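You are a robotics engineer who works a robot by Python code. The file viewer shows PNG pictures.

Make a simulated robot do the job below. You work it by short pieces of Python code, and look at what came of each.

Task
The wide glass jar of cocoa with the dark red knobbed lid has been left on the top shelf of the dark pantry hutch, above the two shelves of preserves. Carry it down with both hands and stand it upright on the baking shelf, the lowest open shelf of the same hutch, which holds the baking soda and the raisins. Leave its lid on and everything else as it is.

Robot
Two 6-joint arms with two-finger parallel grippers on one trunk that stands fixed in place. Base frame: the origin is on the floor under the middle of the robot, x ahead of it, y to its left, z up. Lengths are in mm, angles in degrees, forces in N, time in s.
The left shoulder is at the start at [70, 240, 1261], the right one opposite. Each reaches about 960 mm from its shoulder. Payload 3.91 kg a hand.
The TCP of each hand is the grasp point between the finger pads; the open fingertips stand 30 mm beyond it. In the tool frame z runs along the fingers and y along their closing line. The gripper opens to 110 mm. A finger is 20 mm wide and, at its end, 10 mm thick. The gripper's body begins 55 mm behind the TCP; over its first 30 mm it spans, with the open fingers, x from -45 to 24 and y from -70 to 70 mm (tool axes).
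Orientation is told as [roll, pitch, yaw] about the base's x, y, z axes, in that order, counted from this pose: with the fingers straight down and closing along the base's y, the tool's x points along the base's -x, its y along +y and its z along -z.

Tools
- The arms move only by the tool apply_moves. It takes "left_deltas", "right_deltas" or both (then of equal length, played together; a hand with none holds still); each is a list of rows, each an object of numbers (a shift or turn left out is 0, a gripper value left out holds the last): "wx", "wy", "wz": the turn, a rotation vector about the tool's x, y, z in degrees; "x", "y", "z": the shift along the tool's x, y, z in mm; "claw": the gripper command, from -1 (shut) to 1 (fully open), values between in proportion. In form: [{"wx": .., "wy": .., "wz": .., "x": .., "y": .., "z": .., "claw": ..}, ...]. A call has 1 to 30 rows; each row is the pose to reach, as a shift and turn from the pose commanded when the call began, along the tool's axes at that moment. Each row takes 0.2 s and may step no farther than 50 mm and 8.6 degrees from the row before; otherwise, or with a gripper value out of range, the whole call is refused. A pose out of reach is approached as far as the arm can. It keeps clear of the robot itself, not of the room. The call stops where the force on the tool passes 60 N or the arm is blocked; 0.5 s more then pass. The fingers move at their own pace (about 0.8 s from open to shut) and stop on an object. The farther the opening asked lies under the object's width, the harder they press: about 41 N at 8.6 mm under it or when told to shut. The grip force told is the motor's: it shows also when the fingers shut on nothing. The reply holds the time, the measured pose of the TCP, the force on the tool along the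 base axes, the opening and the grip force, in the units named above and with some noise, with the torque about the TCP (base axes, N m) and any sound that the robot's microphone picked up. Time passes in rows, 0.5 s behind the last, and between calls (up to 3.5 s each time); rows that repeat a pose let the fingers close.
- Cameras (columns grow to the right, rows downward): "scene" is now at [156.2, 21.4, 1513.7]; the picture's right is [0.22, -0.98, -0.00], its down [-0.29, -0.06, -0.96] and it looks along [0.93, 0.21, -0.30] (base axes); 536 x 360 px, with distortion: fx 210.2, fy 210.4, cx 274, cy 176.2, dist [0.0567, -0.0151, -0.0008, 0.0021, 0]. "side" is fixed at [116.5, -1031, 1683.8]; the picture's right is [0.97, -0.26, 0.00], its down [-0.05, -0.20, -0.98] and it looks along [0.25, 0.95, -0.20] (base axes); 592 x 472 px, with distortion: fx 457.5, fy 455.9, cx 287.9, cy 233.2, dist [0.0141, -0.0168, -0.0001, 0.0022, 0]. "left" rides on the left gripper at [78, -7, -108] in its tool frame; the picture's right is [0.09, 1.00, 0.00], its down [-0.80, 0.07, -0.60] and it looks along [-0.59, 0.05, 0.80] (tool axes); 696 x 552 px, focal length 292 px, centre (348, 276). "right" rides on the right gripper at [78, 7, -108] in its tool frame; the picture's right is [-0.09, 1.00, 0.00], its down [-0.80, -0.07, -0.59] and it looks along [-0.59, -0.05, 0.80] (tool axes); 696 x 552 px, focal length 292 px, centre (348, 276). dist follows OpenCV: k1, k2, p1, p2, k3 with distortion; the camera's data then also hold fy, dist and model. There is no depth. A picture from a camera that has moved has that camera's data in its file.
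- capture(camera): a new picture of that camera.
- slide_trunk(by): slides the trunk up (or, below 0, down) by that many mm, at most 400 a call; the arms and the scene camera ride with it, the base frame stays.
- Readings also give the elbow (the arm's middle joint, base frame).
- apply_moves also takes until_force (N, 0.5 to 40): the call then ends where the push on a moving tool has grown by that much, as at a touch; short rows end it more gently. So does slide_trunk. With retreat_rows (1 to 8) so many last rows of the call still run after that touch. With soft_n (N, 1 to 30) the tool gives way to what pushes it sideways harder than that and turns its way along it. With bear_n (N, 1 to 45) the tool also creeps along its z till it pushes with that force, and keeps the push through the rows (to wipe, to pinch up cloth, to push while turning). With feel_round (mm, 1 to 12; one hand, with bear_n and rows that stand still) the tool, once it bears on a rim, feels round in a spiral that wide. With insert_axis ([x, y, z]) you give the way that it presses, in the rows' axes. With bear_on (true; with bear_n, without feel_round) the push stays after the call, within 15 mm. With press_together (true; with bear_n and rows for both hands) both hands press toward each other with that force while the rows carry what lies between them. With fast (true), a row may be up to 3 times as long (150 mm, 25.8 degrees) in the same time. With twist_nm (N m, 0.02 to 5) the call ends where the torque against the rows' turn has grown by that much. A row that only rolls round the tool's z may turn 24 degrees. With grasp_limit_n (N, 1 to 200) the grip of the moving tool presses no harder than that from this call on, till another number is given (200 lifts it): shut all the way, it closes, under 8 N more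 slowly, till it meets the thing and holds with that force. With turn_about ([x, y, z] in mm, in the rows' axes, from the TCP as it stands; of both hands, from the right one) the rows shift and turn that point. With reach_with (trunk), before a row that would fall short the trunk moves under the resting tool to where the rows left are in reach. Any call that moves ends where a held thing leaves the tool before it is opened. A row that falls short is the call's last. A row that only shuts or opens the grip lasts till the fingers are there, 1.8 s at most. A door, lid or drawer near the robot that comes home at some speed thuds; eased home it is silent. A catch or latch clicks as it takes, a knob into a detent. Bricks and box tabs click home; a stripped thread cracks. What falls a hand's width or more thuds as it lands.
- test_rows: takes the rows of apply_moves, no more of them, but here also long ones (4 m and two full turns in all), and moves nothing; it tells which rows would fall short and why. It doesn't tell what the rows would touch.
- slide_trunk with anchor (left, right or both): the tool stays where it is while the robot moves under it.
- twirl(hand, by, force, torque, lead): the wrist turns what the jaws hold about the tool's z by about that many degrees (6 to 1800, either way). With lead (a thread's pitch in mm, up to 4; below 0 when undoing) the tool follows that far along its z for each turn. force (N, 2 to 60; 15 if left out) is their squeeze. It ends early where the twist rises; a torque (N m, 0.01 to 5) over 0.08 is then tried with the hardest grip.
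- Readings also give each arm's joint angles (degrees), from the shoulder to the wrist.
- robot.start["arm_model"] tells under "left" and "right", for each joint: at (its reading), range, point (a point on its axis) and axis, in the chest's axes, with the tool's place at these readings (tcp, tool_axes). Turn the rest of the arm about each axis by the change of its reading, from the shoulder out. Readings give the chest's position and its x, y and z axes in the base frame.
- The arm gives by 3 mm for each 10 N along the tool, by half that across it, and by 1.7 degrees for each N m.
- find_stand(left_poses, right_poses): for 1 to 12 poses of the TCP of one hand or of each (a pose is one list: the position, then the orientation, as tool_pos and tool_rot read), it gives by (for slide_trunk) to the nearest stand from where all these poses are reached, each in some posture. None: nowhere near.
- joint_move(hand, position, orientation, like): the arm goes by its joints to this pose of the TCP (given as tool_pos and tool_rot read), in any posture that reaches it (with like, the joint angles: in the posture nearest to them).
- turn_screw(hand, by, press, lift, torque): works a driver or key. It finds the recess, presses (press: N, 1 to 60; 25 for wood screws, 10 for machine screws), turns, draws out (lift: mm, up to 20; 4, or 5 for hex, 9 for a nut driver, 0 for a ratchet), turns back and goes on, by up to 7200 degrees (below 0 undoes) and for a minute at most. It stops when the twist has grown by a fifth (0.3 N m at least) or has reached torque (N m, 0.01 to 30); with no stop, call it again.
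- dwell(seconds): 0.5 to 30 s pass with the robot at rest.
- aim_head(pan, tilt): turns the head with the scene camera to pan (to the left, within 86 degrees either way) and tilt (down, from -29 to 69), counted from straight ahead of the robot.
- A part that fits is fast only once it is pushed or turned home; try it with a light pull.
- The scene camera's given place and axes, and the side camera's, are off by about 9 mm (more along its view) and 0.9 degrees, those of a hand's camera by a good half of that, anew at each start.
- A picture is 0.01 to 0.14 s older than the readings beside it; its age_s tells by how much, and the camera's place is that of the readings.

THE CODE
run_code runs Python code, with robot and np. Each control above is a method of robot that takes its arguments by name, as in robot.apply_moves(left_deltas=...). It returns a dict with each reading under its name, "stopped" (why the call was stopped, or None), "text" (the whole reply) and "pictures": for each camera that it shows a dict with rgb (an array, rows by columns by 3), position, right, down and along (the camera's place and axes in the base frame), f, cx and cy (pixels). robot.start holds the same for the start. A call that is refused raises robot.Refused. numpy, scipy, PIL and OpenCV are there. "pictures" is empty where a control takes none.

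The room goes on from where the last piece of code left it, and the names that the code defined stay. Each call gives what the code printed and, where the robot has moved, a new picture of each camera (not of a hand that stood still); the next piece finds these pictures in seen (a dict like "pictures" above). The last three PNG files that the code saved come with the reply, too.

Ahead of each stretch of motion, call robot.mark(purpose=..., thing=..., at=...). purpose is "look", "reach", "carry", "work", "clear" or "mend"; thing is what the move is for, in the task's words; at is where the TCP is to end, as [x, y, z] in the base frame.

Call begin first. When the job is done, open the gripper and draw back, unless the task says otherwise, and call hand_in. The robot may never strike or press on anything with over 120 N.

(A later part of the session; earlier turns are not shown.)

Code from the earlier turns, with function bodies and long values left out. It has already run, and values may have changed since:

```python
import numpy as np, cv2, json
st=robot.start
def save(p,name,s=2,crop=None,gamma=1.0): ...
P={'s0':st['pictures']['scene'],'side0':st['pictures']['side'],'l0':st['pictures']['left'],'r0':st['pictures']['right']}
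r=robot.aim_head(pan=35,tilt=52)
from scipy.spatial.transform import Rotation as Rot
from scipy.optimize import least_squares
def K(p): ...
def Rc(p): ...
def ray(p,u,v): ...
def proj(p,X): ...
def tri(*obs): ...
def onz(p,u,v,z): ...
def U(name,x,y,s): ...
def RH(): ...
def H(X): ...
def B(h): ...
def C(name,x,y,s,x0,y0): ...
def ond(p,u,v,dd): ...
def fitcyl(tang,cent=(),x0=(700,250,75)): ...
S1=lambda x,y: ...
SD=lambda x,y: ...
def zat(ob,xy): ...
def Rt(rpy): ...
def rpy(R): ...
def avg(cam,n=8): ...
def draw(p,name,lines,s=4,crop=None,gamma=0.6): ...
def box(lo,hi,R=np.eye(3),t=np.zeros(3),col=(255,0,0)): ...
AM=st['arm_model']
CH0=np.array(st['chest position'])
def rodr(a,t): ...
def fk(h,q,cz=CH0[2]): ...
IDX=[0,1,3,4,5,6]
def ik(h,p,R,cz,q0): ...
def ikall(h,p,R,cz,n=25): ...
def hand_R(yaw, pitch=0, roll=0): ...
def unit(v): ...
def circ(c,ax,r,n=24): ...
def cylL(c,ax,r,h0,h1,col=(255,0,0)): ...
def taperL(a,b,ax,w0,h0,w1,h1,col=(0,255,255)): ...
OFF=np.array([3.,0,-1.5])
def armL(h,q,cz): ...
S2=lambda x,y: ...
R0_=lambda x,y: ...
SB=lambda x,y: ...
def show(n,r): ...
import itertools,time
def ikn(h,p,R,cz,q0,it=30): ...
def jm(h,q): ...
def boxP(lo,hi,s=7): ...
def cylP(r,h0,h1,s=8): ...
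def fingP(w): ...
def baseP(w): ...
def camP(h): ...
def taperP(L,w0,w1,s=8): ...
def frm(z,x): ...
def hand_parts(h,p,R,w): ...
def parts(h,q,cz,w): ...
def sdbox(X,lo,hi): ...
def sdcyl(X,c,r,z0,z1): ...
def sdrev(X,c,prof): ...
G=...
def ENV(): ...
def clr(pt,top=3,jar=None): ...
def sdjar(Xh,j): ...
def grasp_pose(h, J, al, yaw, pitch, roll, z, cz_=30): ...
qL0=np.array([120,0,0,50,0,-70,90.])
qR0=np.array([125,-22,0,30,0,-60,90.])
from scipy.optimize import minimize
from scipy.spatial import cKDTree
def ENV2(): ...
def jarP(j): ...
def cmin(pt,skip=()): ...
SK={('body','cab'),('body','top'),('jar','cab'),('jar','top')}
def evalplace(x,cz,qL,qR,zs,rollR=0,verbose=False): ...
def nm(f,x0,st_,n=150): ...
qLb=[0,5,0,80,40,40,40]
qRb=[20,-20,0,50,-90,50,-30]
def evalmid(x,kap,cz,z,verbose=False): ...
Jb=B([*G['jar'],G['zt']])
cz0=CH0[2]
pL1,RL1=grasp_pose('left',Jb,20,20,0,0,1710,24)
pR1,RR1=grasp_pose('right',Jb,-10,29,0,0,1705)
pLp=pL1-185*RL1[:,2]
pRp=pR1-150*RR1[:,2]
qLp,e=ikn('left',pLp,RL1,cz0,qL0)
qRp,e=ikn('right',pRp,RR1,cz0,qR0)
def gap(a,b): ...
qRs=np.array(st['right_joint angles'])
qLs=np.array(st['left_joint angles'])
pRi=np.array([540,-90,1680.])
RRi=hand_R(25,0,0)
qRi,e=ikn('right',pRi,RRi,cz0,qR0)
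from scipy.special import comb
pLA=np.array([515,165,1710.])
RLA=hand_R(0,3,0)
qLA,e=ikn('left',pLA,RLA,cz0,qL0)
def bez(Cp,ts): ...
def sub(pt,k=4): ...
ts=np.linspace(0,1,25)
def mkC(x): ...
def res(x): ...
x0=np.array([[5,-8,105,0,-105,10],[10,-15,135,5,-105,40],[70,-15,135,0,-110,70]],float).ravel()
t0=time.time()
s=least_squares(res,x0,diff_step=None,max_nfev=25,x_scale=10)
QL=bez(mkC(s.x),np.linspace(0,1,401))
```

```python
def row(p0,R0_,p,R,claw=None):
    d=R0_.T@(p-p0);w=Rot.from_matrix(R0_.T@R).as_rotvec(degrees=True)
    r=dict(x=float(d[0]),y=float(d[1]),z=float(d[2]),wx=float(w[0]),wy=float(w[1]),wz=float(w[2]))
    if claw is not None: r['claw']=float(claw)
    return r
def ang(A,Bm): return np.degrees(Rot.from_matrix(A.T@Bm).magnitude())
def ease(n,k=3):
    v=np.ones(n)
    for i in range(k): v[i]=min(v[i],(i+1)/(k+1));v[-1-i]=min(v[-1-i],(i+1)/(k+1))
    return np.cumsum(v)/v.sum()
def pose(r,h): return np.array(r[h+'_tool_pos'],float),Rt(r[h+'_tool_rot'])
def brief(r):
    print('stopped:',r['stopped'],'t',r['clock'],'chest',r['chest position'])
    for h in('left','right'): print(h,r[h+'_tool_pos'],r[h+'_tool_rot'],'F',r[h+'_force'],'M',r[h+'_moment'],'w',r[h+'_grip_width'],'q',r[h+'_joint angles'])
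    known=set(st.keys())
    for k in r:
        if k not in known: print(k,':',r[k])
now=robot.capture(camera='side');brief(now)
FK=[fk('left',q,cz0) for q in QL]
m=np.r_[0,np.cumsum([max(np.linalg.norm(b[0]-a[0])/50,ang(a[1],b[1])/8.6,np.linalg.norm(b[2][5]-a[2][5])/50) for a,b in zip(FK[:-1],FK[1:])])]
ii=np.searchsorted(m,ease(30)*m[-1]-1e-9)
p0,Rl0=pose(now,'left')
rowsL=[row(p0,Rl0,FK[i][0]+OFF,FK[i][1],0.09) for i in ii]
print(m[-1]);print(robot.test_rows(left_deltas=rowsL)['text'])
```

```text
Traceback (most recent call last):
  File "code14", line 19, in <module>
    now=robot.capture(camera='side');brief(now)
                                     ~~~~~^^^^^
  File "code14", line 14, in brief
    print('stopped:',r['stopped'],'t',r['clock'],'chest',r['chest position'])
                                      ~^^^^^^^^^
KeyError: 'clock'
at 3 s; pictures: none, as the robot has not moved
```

```python
print(now.keys());now=r;brief(now)
FK=[fk('left',q,cz0) for q in QL]
m=np.r_[0,np.cumsum([max(np.linalg.norm(b[0]-a[0])/50,ang(a[1],b[1])/8.6,np.linalg.norm(b[2][5]-a[2][5])/50) for a,b in zip(FK[:-1],FK[1:])])]
ii=np.searchsorted(m,ease(30)*m[-1]-1e-9)
p0,Rl0=pose(now,'left')
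rowsL=[row(p0,Rl0,FK[i][0]+OFF,FK[i][1],0.09) for i in ii]
print(m[-1]);tr=robot.test_rows(left_deltas=rowsL);print(tr)
```

```text
dict_keys(['stopped', 'text', 'taken', 'pictures'])
stopped: None t 3.1 chest [1.6, -2.3, 1260.7]
left [599.7, 239.1, 835.4] [0.0, 0.0, 0.0] F [-0.2, -0.4, -0.2] M [0.0, -0.03, -0.01] w 109.8 q [24.9, 0.0, 0.0, 89.3, 0.0, -114.2, 0.0]
right [351.2, -530.1, 1438.8] [0.1, 0.1, 0.0] F [1.2, 0.1, 0.4] M [0.02, 0.03, 0.01] w 110.3 q [18.1, 132.5, 0.0, 96.0, 133.8, -103.9, 4.6]
20.34128820110896
{'stopped': None, 'text': "left hand would fall short: row 8, 9, 10, 11, 12, 13, 14, 15, 16, 17, 18, 19, 20, 21, 22, 23, 24, 25, 26, 27, 28, 29, 30 (row 8: the arm would meet the robot's body; short by 8.0 mm and 1.0 degrees; another posture of the arm reaches the last pose; with reach_with the robot looks for a place from which the rows are in reach)", 'left hand would fall short': "row 8, 9, 10, 11, 12, 13, 14, 15, 16, 17, 18, 19, 20, 21, 22, 23, 24, 25, 26, 27, 28, 29, 30 (row 8: the arm would meet the robot's body; short by 8.0 mm and 1.0 degrees; another posture of the arm reaches the last pose; with reach_with the robot looks for a place from which the rows are in reach)", 'pictures': {}}
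at 3 s; pictures: scene, side
```

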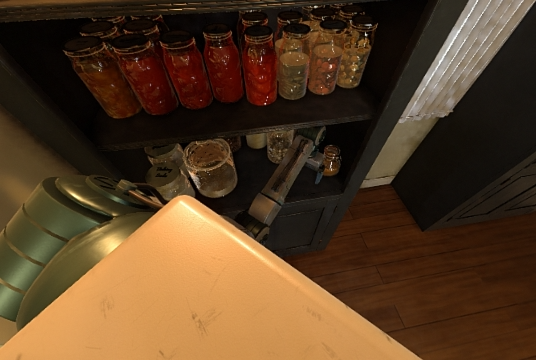

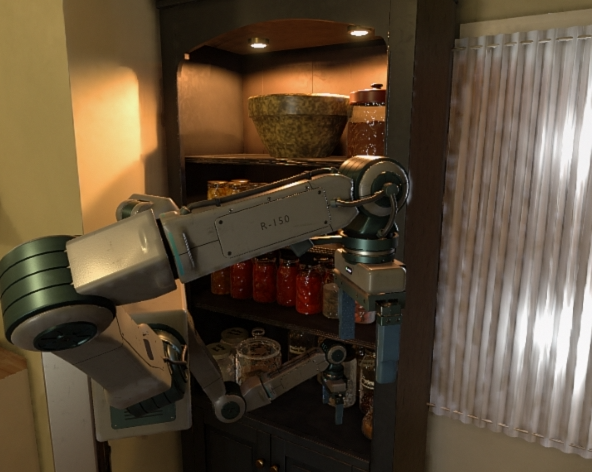

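```python
import re
def test_q(h,Qs,cz,r_):
    p0,Ra=pose(r_,h);rows=[row(p0,Ra,fk(h,q,cz)[0]+OFF,fk(h,q,cz)[1]) for q in Qs]
    t=robot.test_rows(**{h+'_deltas':rows})['text'];mm=re.search(r'row (\d+)',t)
    return (int(mm.group(1)) if mm and 'would fall short' in t else None),t
print(QL[ii[6]],QL[ii[7]])
for q1,q4 in [(-10,95),(0,110),(10,120),(15,60),(20,130),(30,130),(40,130),(50,130),(60,130),(80,120),(100,100),(120,50)]:
    q=np.array([q1,0,0,q4,0,-80,0.]);Qs=[qLs+(q-qLs)*t for t in np.linspace(.2,1,5)]
    q2s=-np.arange(1,24.)
    for v in q2s: a=q.copy();a[1]=v;Qs.append(a)
    n,t=test_q('left',Qs,cz0,now);print(q1,q4,n,None if n is None else Qs[n-1][1],t[t.find('('):][:110])
```

```text
[  10.5  -11.8    0.   117.9    1.  -101.1   16.5] [  11.4  -13.1    0.   122.     1.9 -101.3   19.9]
-10 95 19 -14.0 (row 19: the arm would meet the robot's body; short by 11.0 mm and 1.0 degrees; no clear posture reaches the l
0 110 19 -14.0 (row 19: the arm would meet the robot's body; short by 7.0 mm and 1.0 degrees; no clear posture reaches the la
10 120 19 -14.0 (row 19: the arm would meet the robot's body; short by 8.0 mm and 1.0 degrees; no clear posture reaches the la
15 60 18 -13.0 (row 18: the arm would meet the robot's body; short by 6.0 mm and 0.0 degrees; no clear posture reaches the la
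20 130 18 -13.0 (row 18: the arm would meet the robot's body; short by 4.0 mm and 1.0 degrees; the last pose is in reach with 
30 130 21 -16.0 (row 21: the arm would meet the robot's body; short by 4.0 mm and 1.0 degrees; the last pose is in reach with 
40 130 25 -20.0 (row 25: the arm would meet the robot's body; short by 6.0 mm and 1.0 degrees; the last pose is in reach with 
50 130 28 -23.0 (row 28: the arm would meet the robot's body; short by 6.0 mm and 1.0 degrees; the last pose is in reach with 
60 130 None None h
80 120 None None h
100 100 None None h
120 50 None None h
at 3 s; pictures: scene, side
```

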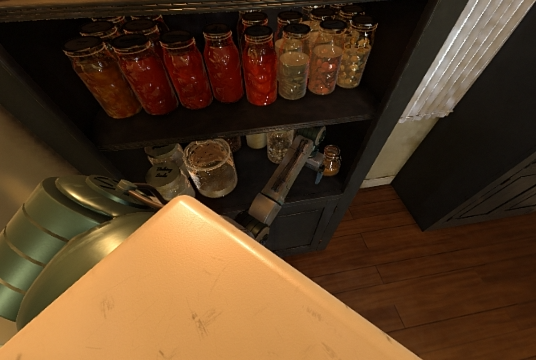

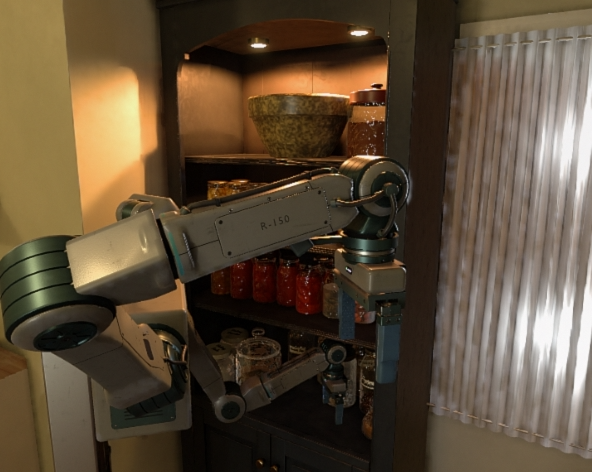

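```python
def q2min(q1): return np.interp(q1,[20,30,40,50,56],[-12,-15,-19,-22,-23])
def jm(h,q):
    rg=np.array(AM[h]['range'])[IDX].copy();rg[1,0]=q2min(q[0]);return np.minimum(q[IDX]-rg[:,0],rg[:,1]-q[IDX])
def evalA(d,x,rollR=0,wR=60,verbose=False,cz=507,zs=723,pitchR=0,hc=85,cl_=22):
    s,ga,yr=x[:3];Jb=B([d,s,zs])
    p,R=grasp_pose('left',Jb,ga,ga,0,0,zs+hc,cl_);a,e1=ikn('left',p,R,cz,[85,-10,0,115,-40,-100,80])
    p,R=grasp_pose('right',Jb,ga,yr,pitchR,rollR,zs+hc);b,e2=ikn('right',p,R,cz,[88,-20,0,70,60,-80,-110+rollR])
    cl=cmin(parts('left',a,cz,60),SK);cr=cmin(parts('right',b,cz,wR),SK);cj=cmin({'jar':jarP([d,s,zs])},SK)
    m=min(jm('left',a).min(),jm('right',b).min())
    if verbose: print(d,np.array(x),a,b,round(e1+e2,1),[(round(c[0],1),)+c[1:] for c in(cl,cr,cj)],round(m,1))
    return min(cl[0],cr[0],cj[0])-20*max(0,1.3-m)-5*(e1+e2)
for kw in (dict(),dict(hc=100),dict(hc=100,pitchR=-15,wR=0),dict(hc=100,pitchR=-30,wR=0)):
  print(kw)
  for d in (570,585,600,615):
    x=nm(lambda x:-evalA(d,x,**kw),[-265,36,70],[15,6,6],120);evalA(d,x,verbose=True,**kw)
```

```text
{}
570 [-262.7   32.7   73.7] [  81.5  -13.     0.   120.2  -47.4 -103.8   72.8] [  81.8  -21.7    0.    80.    52.9  -81.6 -105.9] 0.0 [(26.8, 'elbow', 'cab'), (26.8, 'body', 'stileR'), (30.4, 'jar', 'honey')] 1.3
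585 [-264.2   33.2   74.7] [  81.   -10.9    0.   118.9  -45.5 -103.1   74.6] [  82.9  -21.7    0.    75.9   54.3  -79.8 -108.3] 0.0 [(13.6, 'elbow', 'cab'), (13.6, 'body', 'stileR'), (20.7, 'jar', 'honey')] 1.3
600 [-274.3   32.5   72.5] [  80.4   -9.     0.   116.8  -42.5 -101.9   77.3] [  83.5  -21.7    0.    73.6   52.5  -77.9 -109.1] 0.0 [(2.3, 'elbow', 'cab'), (2.3, 'body', 'stileR'), (4.7, 'jar', 'honey')] 1.3
615 [-272.7   34.3   79.5] [  80.1   -7.8    0.   115.4  -42.9 -100.6   78.5] [  86.7  -20.4    0.    63.8   62.   -76.4 -116.2] 0.0 [(-5.0, 'elbow', 'cab'), (-9.7, 'body', 'stileR'), (-0.1, 'jar', 'honey')] 2.6
{'hc': 100}
570 [-257.2   34.5   74. ] [  83.7  -13.3    0.   118.4  -49.7 -103.8   72.2] [  84.   -21.7    0.    77.8   53.3  -81.  -105.5] 0.0 [(27.6, 'elbow', 'cab'), (27.6, 'body', 'stileR'), (34.9, 'jar', 'honey')] 1.3
585 [-264.7   34.1   72.9] [  83.1  -11.2    0.   116.7  -46.8 -103.    74.6] [  84.8  -21.7    0.    75.    52.5  -79.2 -106.8] 0.0 [(14.7, 'elbow', 'cab'), (14.7, 'body', 'stileR'), (20.4, 'jar', 'honey')] 1.3
600 [-274.7   33.3   70.8] [  82.5   -9.3    0.   114.7  -43.7 -101.9   77.2] [  85.4  -21.7    0.    72.6   50.8  -77.3 -107.7] 0.0 [(3.2, 'elbow', 'cab'), (3.2, 'body', 'stileR'), (4.3, 'jar', 'honey')] 1.3
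615 [-273.    37.3   73.1] [ 82.1  -9.7   0.  112.9 -47.8 -99.3  77.9] [  87.4  -21.6    0.    66.3   54.2  -74.8 -111.5] 0.0 [(5.9, 'elbow', 'cab'), (-8.7, 'body', 'stileR'), (-0.5, 'jar', 'honey')] 1.4
{'hc': 100, 'pitchR': -15, 'wR': 0}
570 [-247.    35.9   72.5] [  84.1  -13.1    0.   119.2  -51.  -104.2   71.1] [  92.5  -21.7    0.    70.1   48.9  -92.9 -103. ] 0.0 [(26.1, 'elbow', 'cab'), (26.1, 'body', 'stileR'), (43.4, 'jar', 'honey')] 1.3
585 [-254.2   35.7   71.4] [  83.4  -11.2    0.   117.5  -48.6 -103.3   73.5] [  93.3  -21.7    0.    67.    48.   -90.9 -104.3] 0.0 [(14.5, 'elbow', 'cab'), (14.5, 'body', 'stileR'), (29.4, 'jar', 'honey')] 1.3
600 [-261.5   35.5   70.2] [  82.8   -9.4    0.   115.7  -46.2 -102.3   75.9] [  94.3  -21.7    0.    63.8   47.   -88.8 -105.5] 0.0 [(3.4, 'elbow', 'cab'), (3.4, 'body', 'stileR'), (16.2, 'jar', 'honey')] 1.3
615 [-267.2   35.8   69.6] [  82.3   -7.9    0.   113.8  -44.7 -101.    77.9] [  95.5  -21.7    0.    59.9   46.7  -86.4 -107.1] 0.0 [(-5.2, 'elbow', 'cab'), (-5.2, 'body', 'stileR'), (5.1, 'jar', 'honey')] 1.3
{'hc': 100, 'pitchR': -30, 'wR': 0}
570 [-253.    35.1   67.4] [  83.9  -13.2    0.   118.8  -50.2 -104.    71.7] [ 101.4  -21.7    0.    59.9   42.6 -103.1 -101.4] 0.0 [(26.9, 'elbow', 'cab'), (26.9, 'body', 'stileR'), (38.6, 'jar', 'honey')] 1.3
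585 [-261.    34.9   66. ] [  83.2  -11.4    0.   117.   -47.9 -102.9   74.2] [ 102.5  -21.7    0.    56.3   41.2 -100.7 -102.4] 0.0 [(15.9, 'elbow', 'cab'), (15.7, 'body', 'stileR'), (23.5, 'jar', 'honey')] 1.3
600 [-269.2   34.6   64.3] [  82.6   -9.7    0.   115.   -45.4 -101.8   76.6] [ 103.6  -21.7    0.    52.6   39.8  -98.2 -103.3] 0.0 [(5.2, 'elbow', 'cab'), (5.2, 'body', 'stileR'), (9.4, 'jar', 'honey')] 1.3
615 [-274.9   42.7   66.6] [ 81.7 -13.8   0.  111.4 -56.7 -95.7  77.8] [ 107.5  -21.1    0.    41.6   42.7  -92.7 -108.8] 0.0 [(31.3, 'elbow', 'cab'), (-11.0, 'cam', 'stileR'), (-2.2, 'jar', 'honey')] 1.9
at 3 s; pictures: none, as the robot has not moved
```

```python
def res(x):
    Q=bez(mkC(x),ts);r=[];ps=[];Rs=[]
    for t,q in zip(ts,Q):
        p,R,pts,_=fk('left',q,cz0);ps.append(p);Rs.append(R)
        c=cmin(sub(parts('left',q,cz0,110 if t<.2 else 60),5))[0]
        r.append(8*max(0,min(38,19+t*120)-c));r+=list(40*np.maximum(0,min(3,0.8+t*30)-jm('left',q)))
    r+=list(np.diff(ps,axis=0).ravel());r+=list(3*np.diff(Q,axis=0).ravel())
    r+=list(np.ravel([200*Rot.from_matrix(b@a.T).as_rotvec() for a,b in zip(Rs[:-1],Rs[1:])]))
    return np.array(r)
x0=np.array([[5,-8,105,0,-105,10],[10,-10,135,5,-105,40],[70,-15,135,0,-110,70]],float).ravel()
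s=least_squares(res,x0,max_nfev=25,x_scale=10)
QL=bez(mkC(s.x),np.linspace(0,1,401))
for q in QL[::20]:
    p,R,pts,_=fk('left',q,cz0);print(q,p,clr(parts('left',q,cz0,60),2))
FK=[fk('left',q,cz0) for q in QL]
m=np.r_[0,np.cumsum([max(np.linalg.norm(b[0]-a[0])/50,ang(a[1],b[1])/8.6,np.linalg.norm(b[2][5]-a[2][5])/50) for a,b in zip(FK[:-1],FK[1:])])]
ii=np.searchsorted(m,ease(30)*m[-1]-1e-9)
rowsL=[row(p0,Rl0,FK[i][0]+OFF,FK[i][1],0.09) for i in ii]
print(m[-1],robot.test_rows(left_deltas=rowsL)['text'])
```

```text
[  24.9    0.     0.    89.3    0.1 -114.1    0. ] [596.6 238.8 837.3] [(19.2, 'wrist', 'sh2'), (37.9, 'fore', 'sh2')]
[  17.    -3.7    0.    99.1   -0.7 -108.1    3.6] [566.  205.4 828.2] [(31.4, 'wrist', 'sh2'), (53.8, 'fore', 'sh2')]
[  11.7   -6.1    0.   107.7    0.  -104.2    7.7] [544.8 184.7 843.2] [(31.1, 'wrist', 'sh2'), (70.7, 'fore', 'sh2')]
[   8.9   -7.6    0.   115.2    1.8 -102.    12.2] [532.1 172.4 873.3] [(35.8, 'wrist', 'sh2'), (64.9, 'body', 'sh2')]
[   8.1   -8.5    0.   121.6    4.1 -101.1   17.1] [525.7 164.6 912.6] [(44.8, 'wrist', 'sh2'), (58.2, 'body', 'sh2')]
[   9.    -8.9    0.   127.     6.7 -101.3   22.1] [523.3 159.1 957.3] [(46.1, 'motor', 'sh2'), (56.0, 'wrist', 'sh2')]
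[  11.4   -9.     0.   131.5    9.3 -102.1   27.2] [ 523.   154.8 1004.8] [(37.0, 'motor', 'sh2'), (48.3, 'body', 'sh2')]
[  15.    -9.     0.   135.    11.5 -103.5   32.3] [ 523.8  151.2 1053.5] [(34.2, 'motor', 'sh2'), (39.9, 'body', 'sh2')]
[  19.7   -9.1    0.   137.7   13.2 -105.1   37.5] [ 525.1  148.2 1102.5] [(38.0, 'body', 'sh2'), (41.3, 'fing', 'sh2')]
[  25.2   -9.3    0.   139.5   14.2 -106.7   42.5] [ 526.7  145.9 1151.5] [(39.1, 'fing', 'sh2'), (53.5, 'body', 'sh2')]
[  31.2   -9.6    0.   140.5   14.5 -108.3   47.4] [ 528.5  144.3 1200.5] [(68.4, 'fing', 'sh2'), (81.3, 'fing', 'jars2')]
[  37.8  -10.2    0.   140.6   13.8 -109.7   52.2] [ 530.2  143.3 1250.1] [(73.0, 'motor', 'sh3'), (80.8, 'fing', 'jars2')]
[  44.7  -10.9    0.   139.9   12.4 -110.7   56.7] [ 531.7  142.8 1300.5] [(56.6, 'motor', 'sh3'), (66.0, 'fing', 'sh3')]
[  51.8  -11.8    0.   138.4   10.1 -111.5   61.1] [ 532.5  142.7 1351.8] [(47.1, 'motor', 'sh3'), (48.3, 'fing', 'sh3')]
[  59.   -12.8    0.   136.1    7.2 -111.9   65.2] [ 532.2  142.8 1403.9] [(37.6, 'fing', 'sh3'), (55.0, 'motor', 'sh3')]
[  66.2  -13.8    0.   132.9    3.7 -112.    69.2] [ 530.6  142.9 1456.6] [(59.3, 'fing', 'sh3'), (65.5, 'body', 'sh3')]
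[  73.5  -14.6    0.   128.8   -0.1 -111.9   73. ] [ 527.9  143.2 1509.5] [(78.2, 'fing', 'top'), (82.0, 'elbow', 'sh2')]
[  80.7  -15.1    0.   123.8   -4.  -111.7   76.6] [ 524.1  144.  1561.9] [(55.9, 'fing', 'top'), (77.5, 'motor', 'top')]
[  88.   -15.     0.   117.8   -7.7 -111.5   80.2] [ 519.8  146.4 1613.4] [(49.8, 'fing', 'top'), (75.8, 'motor', 'top')]
[  95.2  -14.2    0.   110.8  -10.9 -111.5   83.6] [ 515.6  152.3 1663.5] [(44.5, 'fing', 'top'), (65.4, 'elbow', 'sh3')]
[ 102.4  -12.2    0.   102.8  -13.  -111.9   87.1] [ 512.   165.  1711.5] [(56.2, 'elbow', 'sh3'), (58.3, 'fing', 'top')]
20.4405049232115 every row is in reach
at 3 s; pictures: scene, side
```

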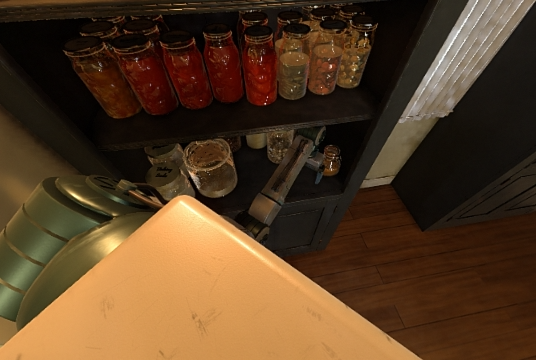

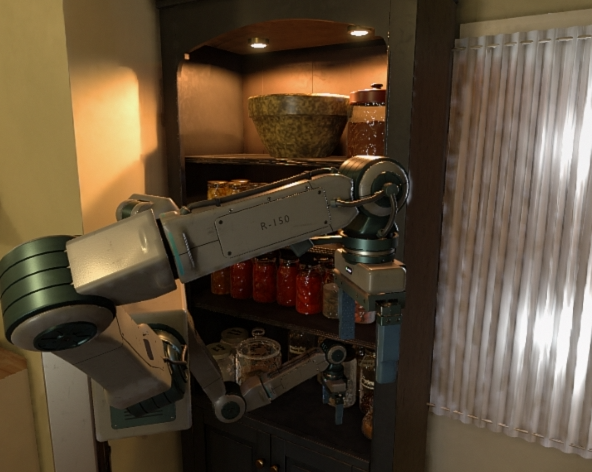

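```python
P['l0']=avg('left');P['l0']['tool']=pose(now,'left');P['r0']['tool']=pose(now,'right')
ST={'0':now}
robot.mark(purpose="reach",thing="wide glass jar of cocoa",at=pLA.tolist())
now=robot.apply_moves(left_deltas=rowsL);brief(now);ST['1']=now
P['s3']=avg('scene');P['side2']=avg('side');P['l1']=avg('left');P['l1']['tool']=pose(now,'left')
save(P['s3'],'a.png',7,crop=(130,105,360,225),gamma=0.45)
save(P['l1'],'b.png',2,gamma=0.6)
save(P['side2'],'c.png',2.5,gamma=0.5)
```

```text
stopped: None t 10.2 chest [1.7, -2.6, 1260.7]
left [512.4, 164.6, 1710.6] [-92.9, 0.0, 89.8] F [-0.3, 0.2, 0.0] M [0.01, -0.04, 0.02] w 59.2 q [102.8, -11.9, 0.0, 103.0, -12.5, -112.4, 87.3]
right [351.1, -529.9, 1438.9] [0.1, 0.1, 0.0] F [-1.2, -0.3, 0.3] M [0.02, 0.01, -0.03] w 110.3 q [18.1, 132.6, 0.0, 96.1, 133.9, -103.9, 4.6]
left joints allow a turn about the tool's z of : [260.0, -80.0]
at 10 s; pictures: scene, left, side, a.png, b.png, c.png
```

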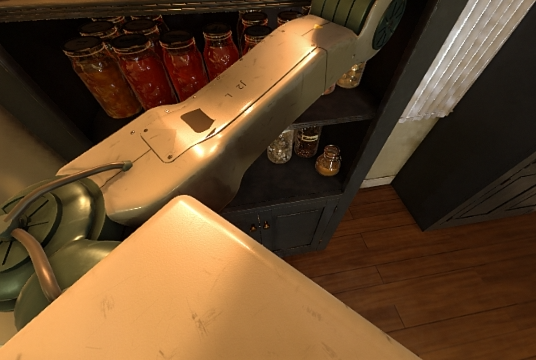

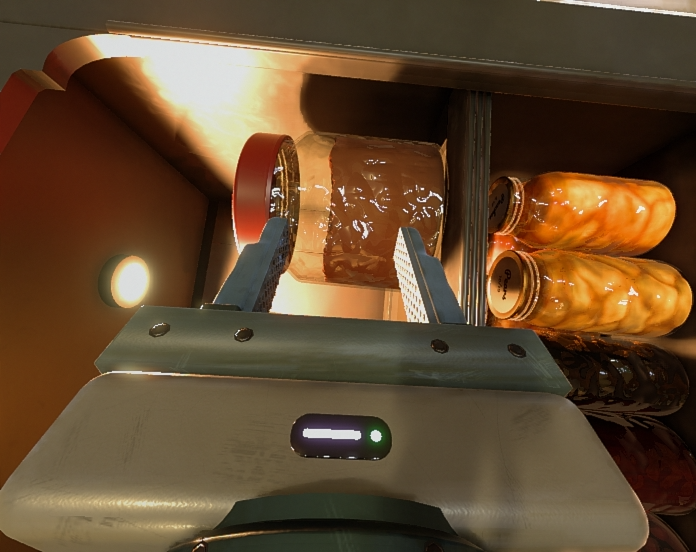

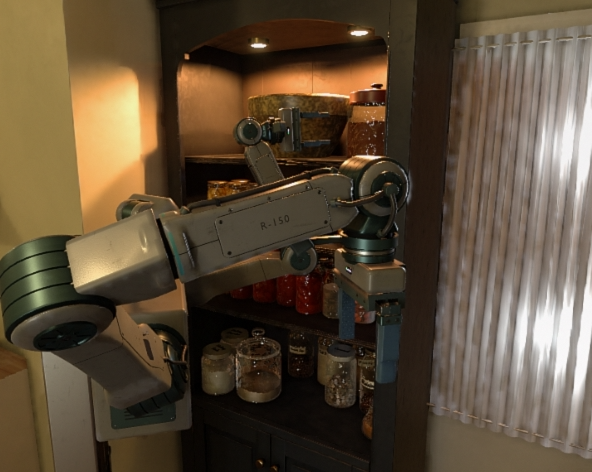

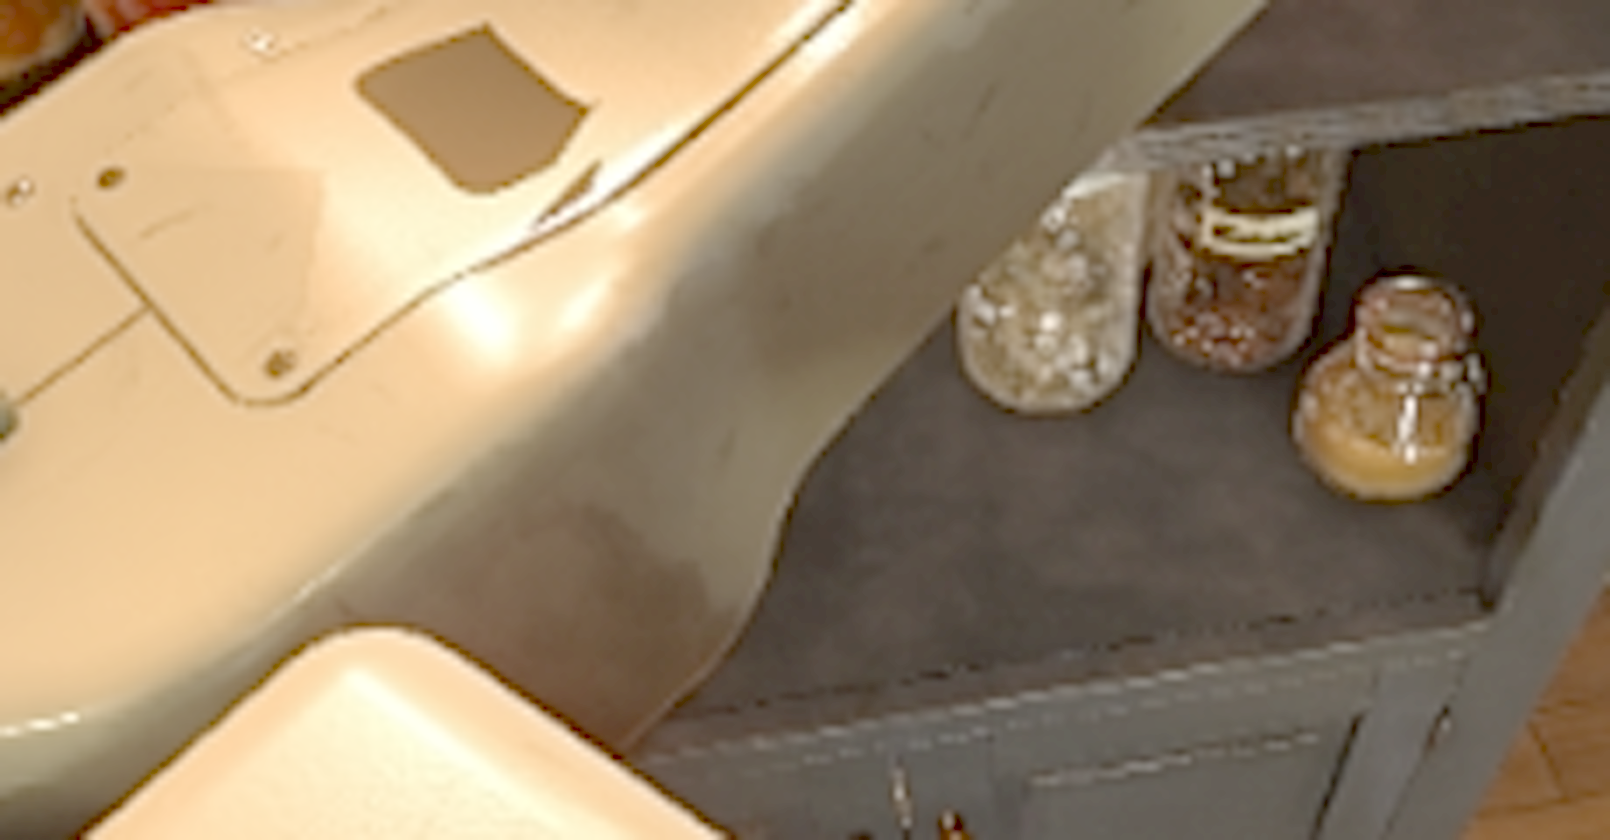

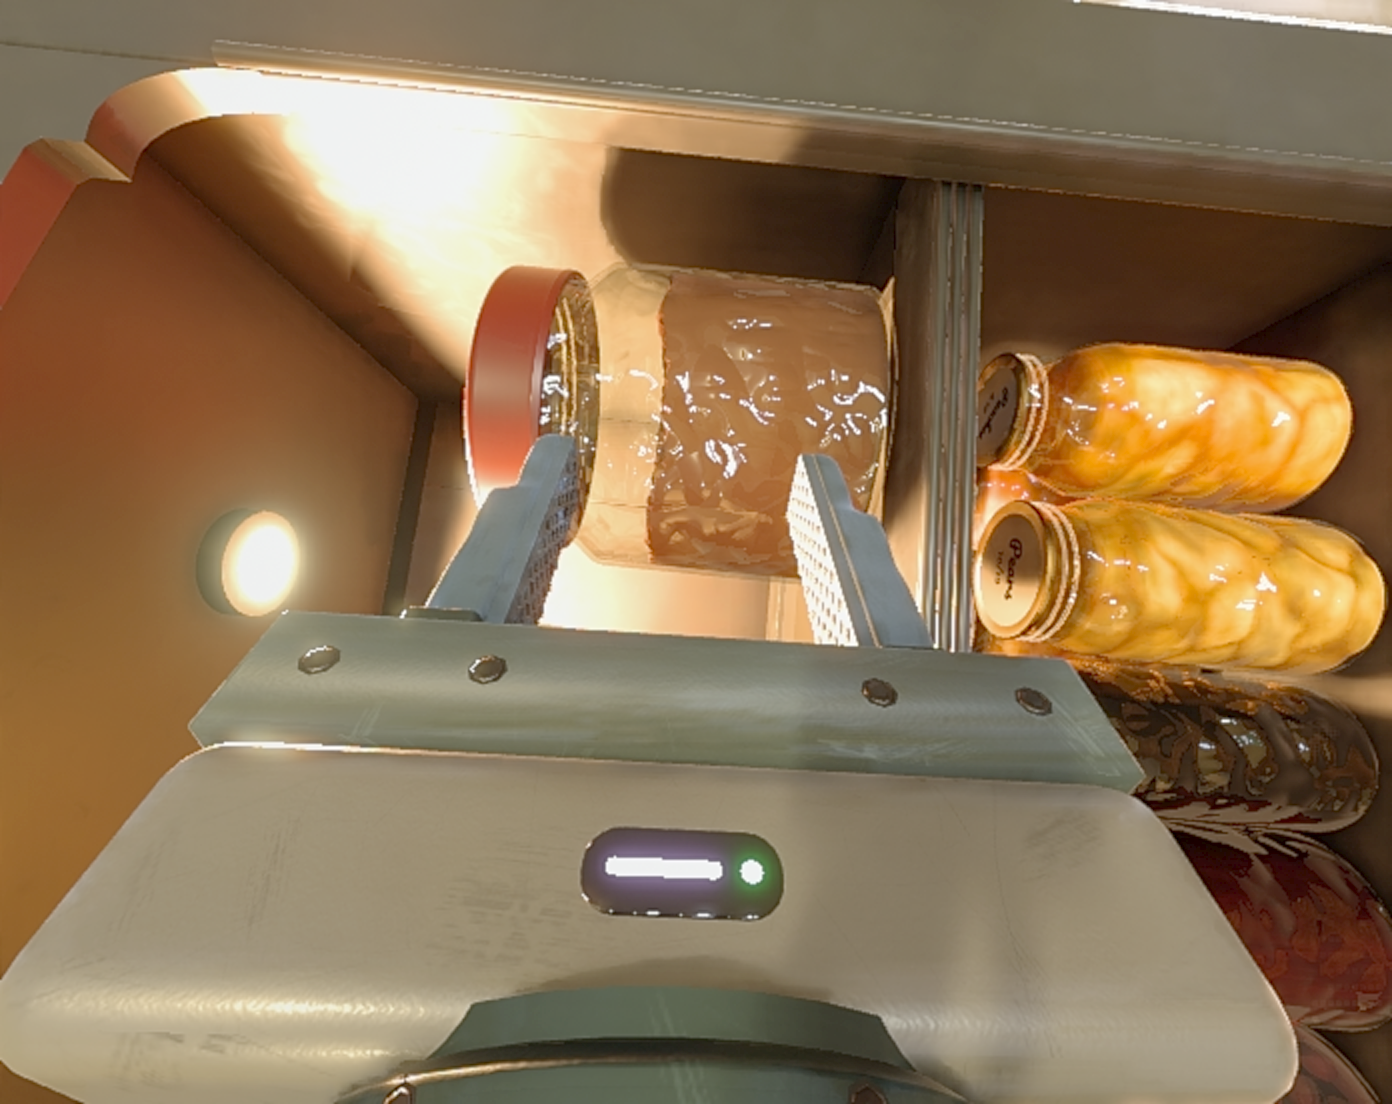

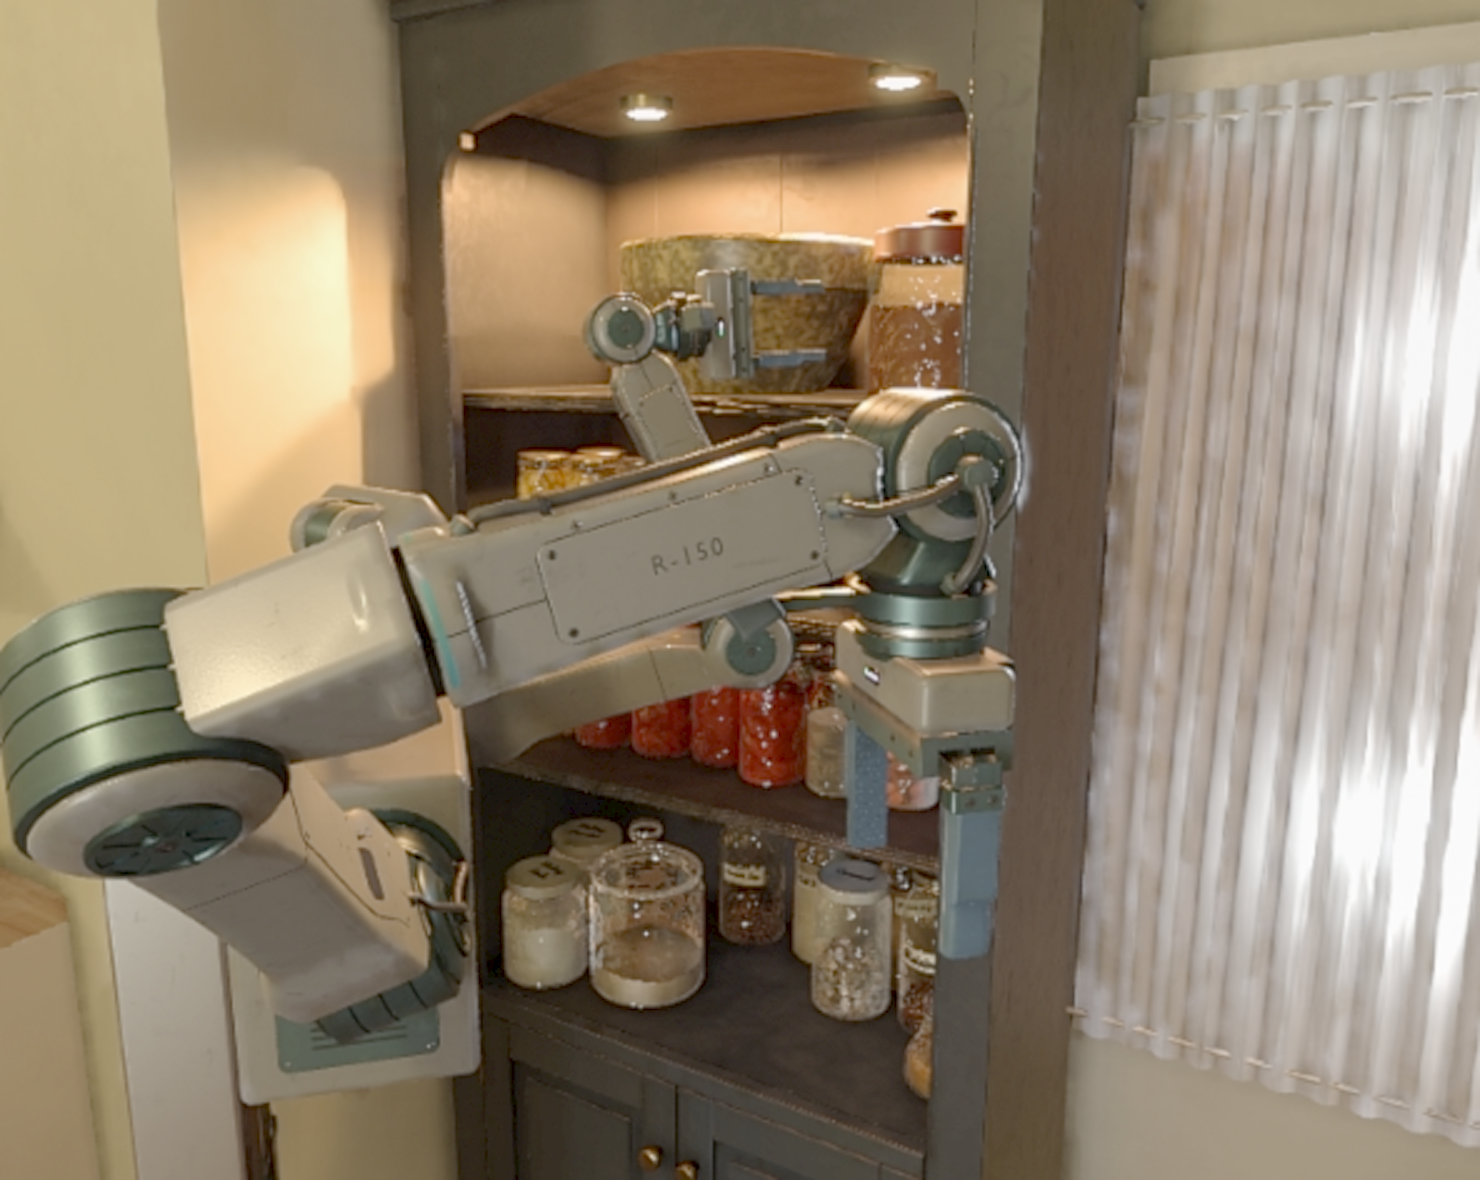

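```python
pRi=np.array([550,-80,1700.]);RRi=hand_R(33,0,0)
qRi,e=ikn('right',pRi,RRi,cz0,qR0);print(qRi,e)
robot.mark(purpose="reach",thing="wide glass jar of cocoa",at=pRi.tolist())
try:
    now=robot.joint_move(hand='right',position=pRi.tolist(),orientation=rpy(RRi).tolist(),like=qRi.tolist());brief(now)
    now=robot.aim_head(pan=8,tilt=-14);ST['2']=now
    P['s4']=avg('scene');P['side3']=avg('side');P['r1']=avg('right');P['r1']['tool']=pose(now,'right')
    save(P['s4'],'a.png',3,gamma=0.6)
    save(P['r1'],'b.png',2,gamma=0.6)
    save(P['side3'],'c.png',2.5,gamma=0.5)
except robot.Refused as ex: print('refused',ex)
```

```text
[  99.7   -8.4    0.    96.    25.5 -103.5  -82.1] 0.0003174702056921585
refused it found no way there; nothing moved
at 10 s; pictures: scene, side
```

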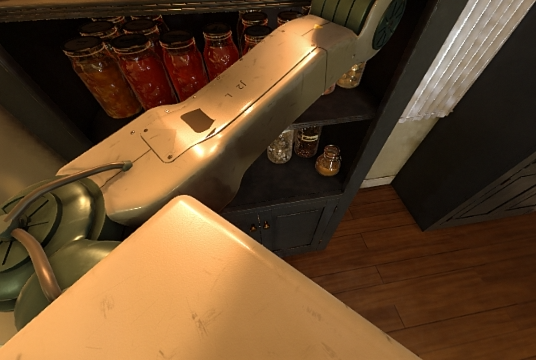

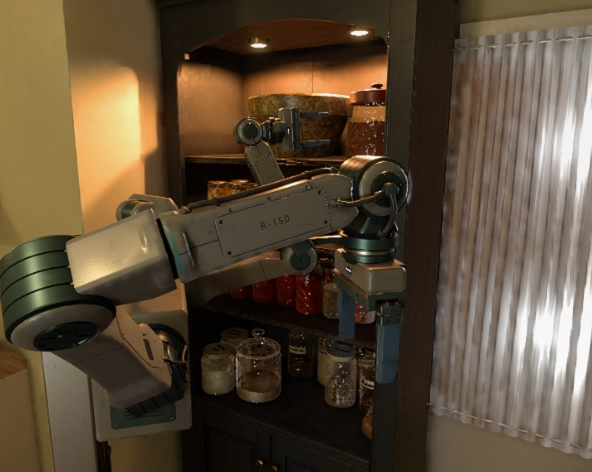

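```python
qRs=np.array(now['right_joint angles']);pRs=fk('right',qRs,cz0)[0]
def seg(qa,qb,n=17):
    F=[fk('right',qa+(qb-qa)*t,cz0) for t in np.linspace(0,1,n)]
    ps=np.array([f[0] for f in F]);u=unit(ps[-1]-ps[0]);v=ps-ps[0]
    return np.linalg.norm(np.diff(ps,axis=0),axis=1).sum(),np.linalg.norm(v-np.outer(v@u,u),axis=1).max(),min(ps[0,2],ps[-1,2])-ps[:,2].min(),sum(ang(a[1],b[1]) for a,b in zip(F[:-1],F[1:])),ps
def cost(x):
    q=np.zeros(7);q[IDX]=x;L,dev,sink,rot,ps=seg(qRs,q);p,R,_,_=fk('right',q,cz0)
    return L+1.3*np.linalg.norm(p-pRi)+2*(rot+1.3*ang(R,RRi))+1.5*(np.abs(q-qRs).sum()+np.abs(q-qRi).sum())+20*max(0,dev-160)+20*max(0,sink-30)+50*max(0,q[1]-55)+50*max(0,4-jm('right',q).min())
best=None
for f in (0.6,0.8):
    x0=(qRs+(qRi-qRs)*f)[IDX];x0[0]+=20
    x=nm(cost,x0,[10]*6,900)
    if best is None or cost(x)<cost(best): best=x
qV=np.zeros(7);qV[IDX]=best;o=seg(qRs,qV);print(qV,o[:4]);print(o[4][::2]);pV,RV,_,_=fk('right',qV,cz0);print(pV,RV[:,2]*100)
print(seg(qV,qRi)[4][::2])
```

```text
[  89.6   55.     0.   105.    99.6 -103.5  -59.3] (np.float64(286.8658840422801), np.float64(40.758422990357545), np.float64(17.655927434472005), np.float64(133.70965520132276))
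[[ 347.9 -529.  1441.4]
 [ 340.4 -547.8 1432.8]
 [ 343.7 -556.3 1425.4]
 [ 356.  -554.2 1424.1]
 [ 373.9 -541.5 1432.4]
 [ 392.7 -518.6 1452.8]
 [ 407.1 -486.2 1485.7]
 [ 412.1 -445.2 1529.5]
 [ 403.  -396.8 1580.9]]
[ 403.  -396.8 1580.9] [ 72.8  62.9 -27.3]
[[ 403.  -396.8 1580.9]
 [ 439.7 -373.4 1597.7]
 [ 472.4 -344.3 1614.9]
 [ 500.3 -309.9 1632.1]
 [ 522.9 -270.7 1648.7]
 [ 539.4 -227.3 1664.4]
 [ 549.2 -180.5 1678.7]
 [ 551.8 -131.1 1691.2]
 [ 547.   -80.  1701.5]]
at 10 s; pictures: none, as the robot has not moved
```

```python
pRi=np.array([560,-40,1700.]);RRi=hand_R(35,0,0)
qRi,e=ikn('right',pRi,RRi,cz0,qR0)
robot.mark(purpose="reach",thing="wide glass jar of cocoa",at=pRi.tolist())
try:
    now=robot.joint_move(hand='right',position=(pV+OFF).tolist(),orientation=rpy(RV).tolist(),like=qV.tolist());brief(now)
    qa=np.array(now['right_joint angles']);czn=now['chest position'][2];p0,Ra=pose(now,'right')
    Qs=[qa+(qRi-qa)*t for t in ease(15,2)]
    rows=[row(p0,Ra,fk('right',q,czn)[0]+OFF,fk('right',q,czn)[1],0.09) for q in Qs]
    t=robot.test_rows(right_deltas=rows)['text'];print(t)
    if 'every row' in t and np.abs(qa-qV).max()<5:
        now=robot.apply_moves(right_deltas=rows);brief(now)
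        robot.mark(purpose="look",thing="wide glass jar of cocoa",at=pRi.tolist())
        now=robot.aim_head(pan=8,tilt=-20);ST['2']=now
        P['s4']=avg('scene');P['side3']=avg('side');P['r1']=avg('right');P['r1']['tool']=pose(now,'right')
        save(P['s4'],'a.png',3,gamma=0.6)
        save(P['r1'],'b.png',2,gamma=0.6)
        save(P['side3'],'c.png',2.5,gamma=0.5)
except robot.Refused as ex: print('refused',ex)
```

```text
refused it found no way there; nothing moved
at 10 s; pictures: scene, side
```

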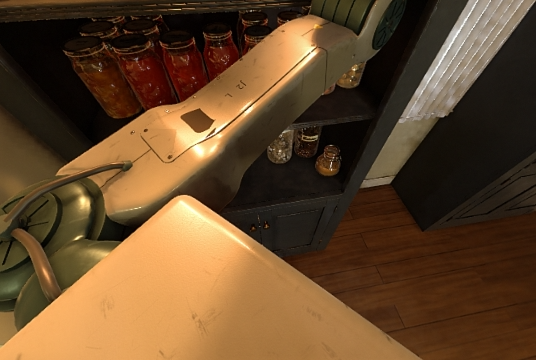

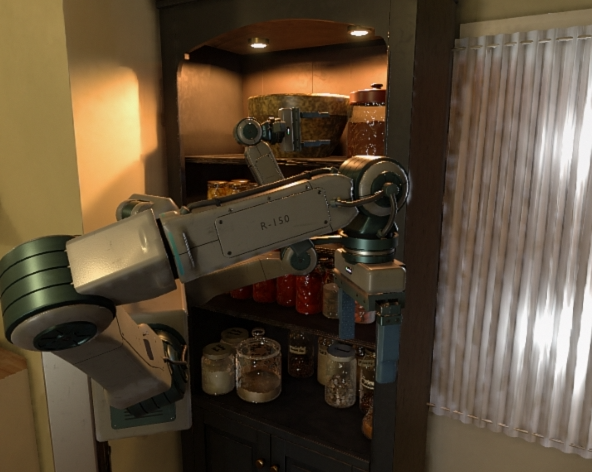

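```python
Qs=[qRs+(qV-qRs)*t for t in np.linspace(0.05,1,20)]
print(test_q('right',Qs,cz0,now))
print(test_q('right',[qV],cz0,now))
print(test_q('right',[qRi],cz0,now))
print(rpy(RV),pV+OFF)
print(robot.find_stand(right_poses=[[*(pV+OFF).tolist(),*rpy(RV).tolist()]])['text'])
print(robot.find_stand(right_poses=[[*pRi.tolist(),*rpy(RRi).tolist()]])['text'])
print(rpy(RLA),now['left_tool_rot']);print(Rt(now['left_tool_rot'])*100,RLA*100)
print(P['l1']['position'],P['l1']['along']*100)
```

```text
(None, 'every row is in reach')
(1, 'right hand would fall short: row 1 (row 1: joint 4 at its end (1 is at the shoulder); short by 6.0 mm and 3.0 degrees; another posture of the arm reaches the last pose; with reach_with the robot looks for a place from which the rows are in reach)')
(1, 'right hand would fall short: row 1 (row 1: joint 2 at its end (1 is at the shoulder); short by 501.0 mm and 120.0 degrees; another posture of the arm reaches the last pose; with reach_with the robot looks for a place from which the rows are in reach)')
[-73.6 -15.  126.4] [ 406.  -396.8 1579.4]
by: 0.0
by: 0.0
[-93.   0.  90.] [-92.9, 0.0, 89.8]
[[  -0.3    5.1   99.9]
 [-100.    -0.    -0.3]
 [  -0.   -99.9    5.1]] [[   0.     5.2   99.9]
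 [-100.     0.     0. ]
 [   0.   -99.9    5.2]]
[ 405.5   88.6 1712.8] [80.8 58.9 -1.1]
at 10 s; pictures: scene, side
```

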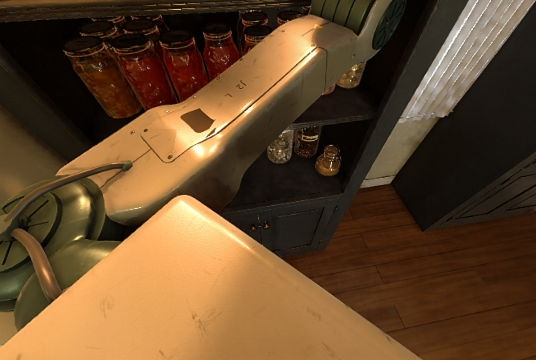

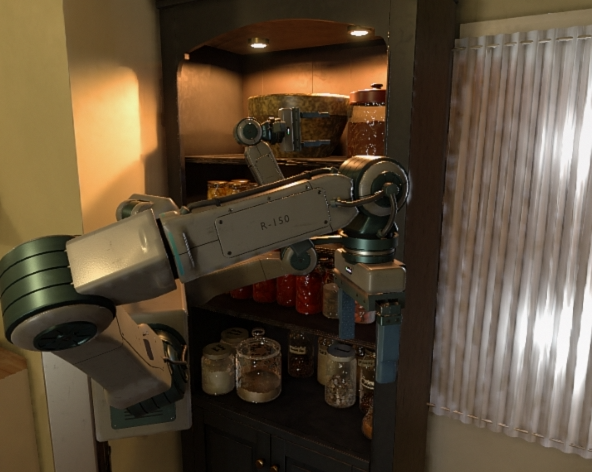

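```python
for k,qc in enumerate([qV+(qV-(qRs+qRi)/2)*0.5,qV,qV+[0,0,0,-15,0,20,0]]):
  for n in (24,27,30):
    Qs=bez(np.array([qRs,qc,qRi]),np.linspace(0,1,n+1)[1:])
    a,t=test_q('right',Qs,cz0,now);print(k,n,a,t[t.find('('):][:100])
```

```text
0 24 13 (row 13: joint 4 at its end (1 is at the shoulder); short by 31.0 mm and 5.0 degrees; another postur
0 27 14 (row 14: joint 4 at its end (1 is at the shoulder); short by 10.0 mm and 2.0 degrees; another postur
0 30 16 (row 16: joint 4 at its end (1 is at the shoulder); short by 23.0 mm and 4.0 degrees; another postur
1 24 13 (row 13: joint 4 at its end (1 is at the shoulder); short by 13.0 mm and 2.0 degrees; another postur
1 27 15 (row 15: joint 4 at its end (1 is at the shoulder); short by 27.0 mm and 4.0 degrees; another postur
1 30 16 (row 16: joint 4 at its end (1 is at the shoulder); short by 6.0 mm and 1.0 degrees; another posture
2 24 12 (row 12: joint 4 at its end (1 is at the shoulder); short by 19.0 mm and 3.0 degrees; another postur
2 27 13 (row 13: joint 4 at its end (1 is at the shoulder); short by 4.0 mm and 1.0 degrees; another posture
2 30 15 (row 15: joint 4 at its end (1 is at the shoulder); short by 20.0 mm and 3.0 degrees; another postur
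at 10 s; pictures: scene, side
```

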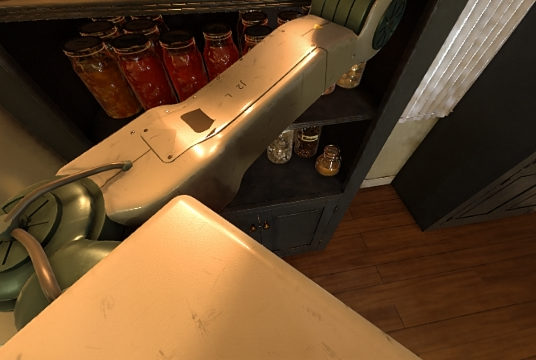

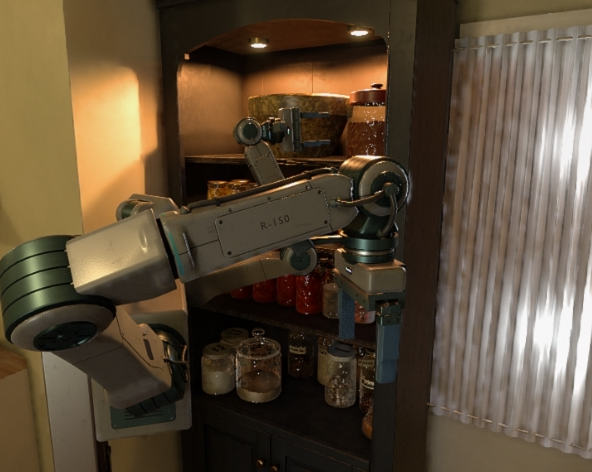

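```python
robot.mark(purpose="reach",thing="wide glass jar of cocoa",at=pRi.tolist())
done=False
for qv in ([92,50,0,100,90,-85,-55],[85,65,0,100,95,-80,-20],[75,75,0,100,105,-75,-10]):
    qv=np.array(qv,float);o=seg(qRs,qv);pV,RV,_,_=fk('right',qv,cz0);print(qv,np.array(o[:4]),pV)
    try:
        now=robot.joint_move(hand='right',position=(pV+OFF).tolist(),orientation=rpy(RV).tolist(),like=qv.tolist());brief(now);done=True;break
    except robot.Refused as ex: print('refused',ex)
```

```text
[ 92.  50.   0. 100.  90. -85. -55.] [378.7  75.   10.  137.1] [ 434.1 -398.2 1668.7]
stopped: None t 14.8 chest [1.5, -2.6, 1260.7]
left [512.6, 164.9, 1710.5] [-92.9, 0.0, 89.8] F [-0.4, -0.3, -0.1] M [-0.01, -0.01, 0.01] w 59.2 q [102.8, -11.8, 0.0, 102.9, -12.4, -112.4, 87.3]
right [436.7, -398.5, 1665.9] [-97.0, -23.6, 133.6] F [-0.8, 0.0, -0.8] M [-0.03, -0.01, 0.0] w 110.3 q [28.2, 130.3, 0.0, 100.2, 23.2, 34.9, 52.4]
at 15 s; pictures: scene, right, side
```

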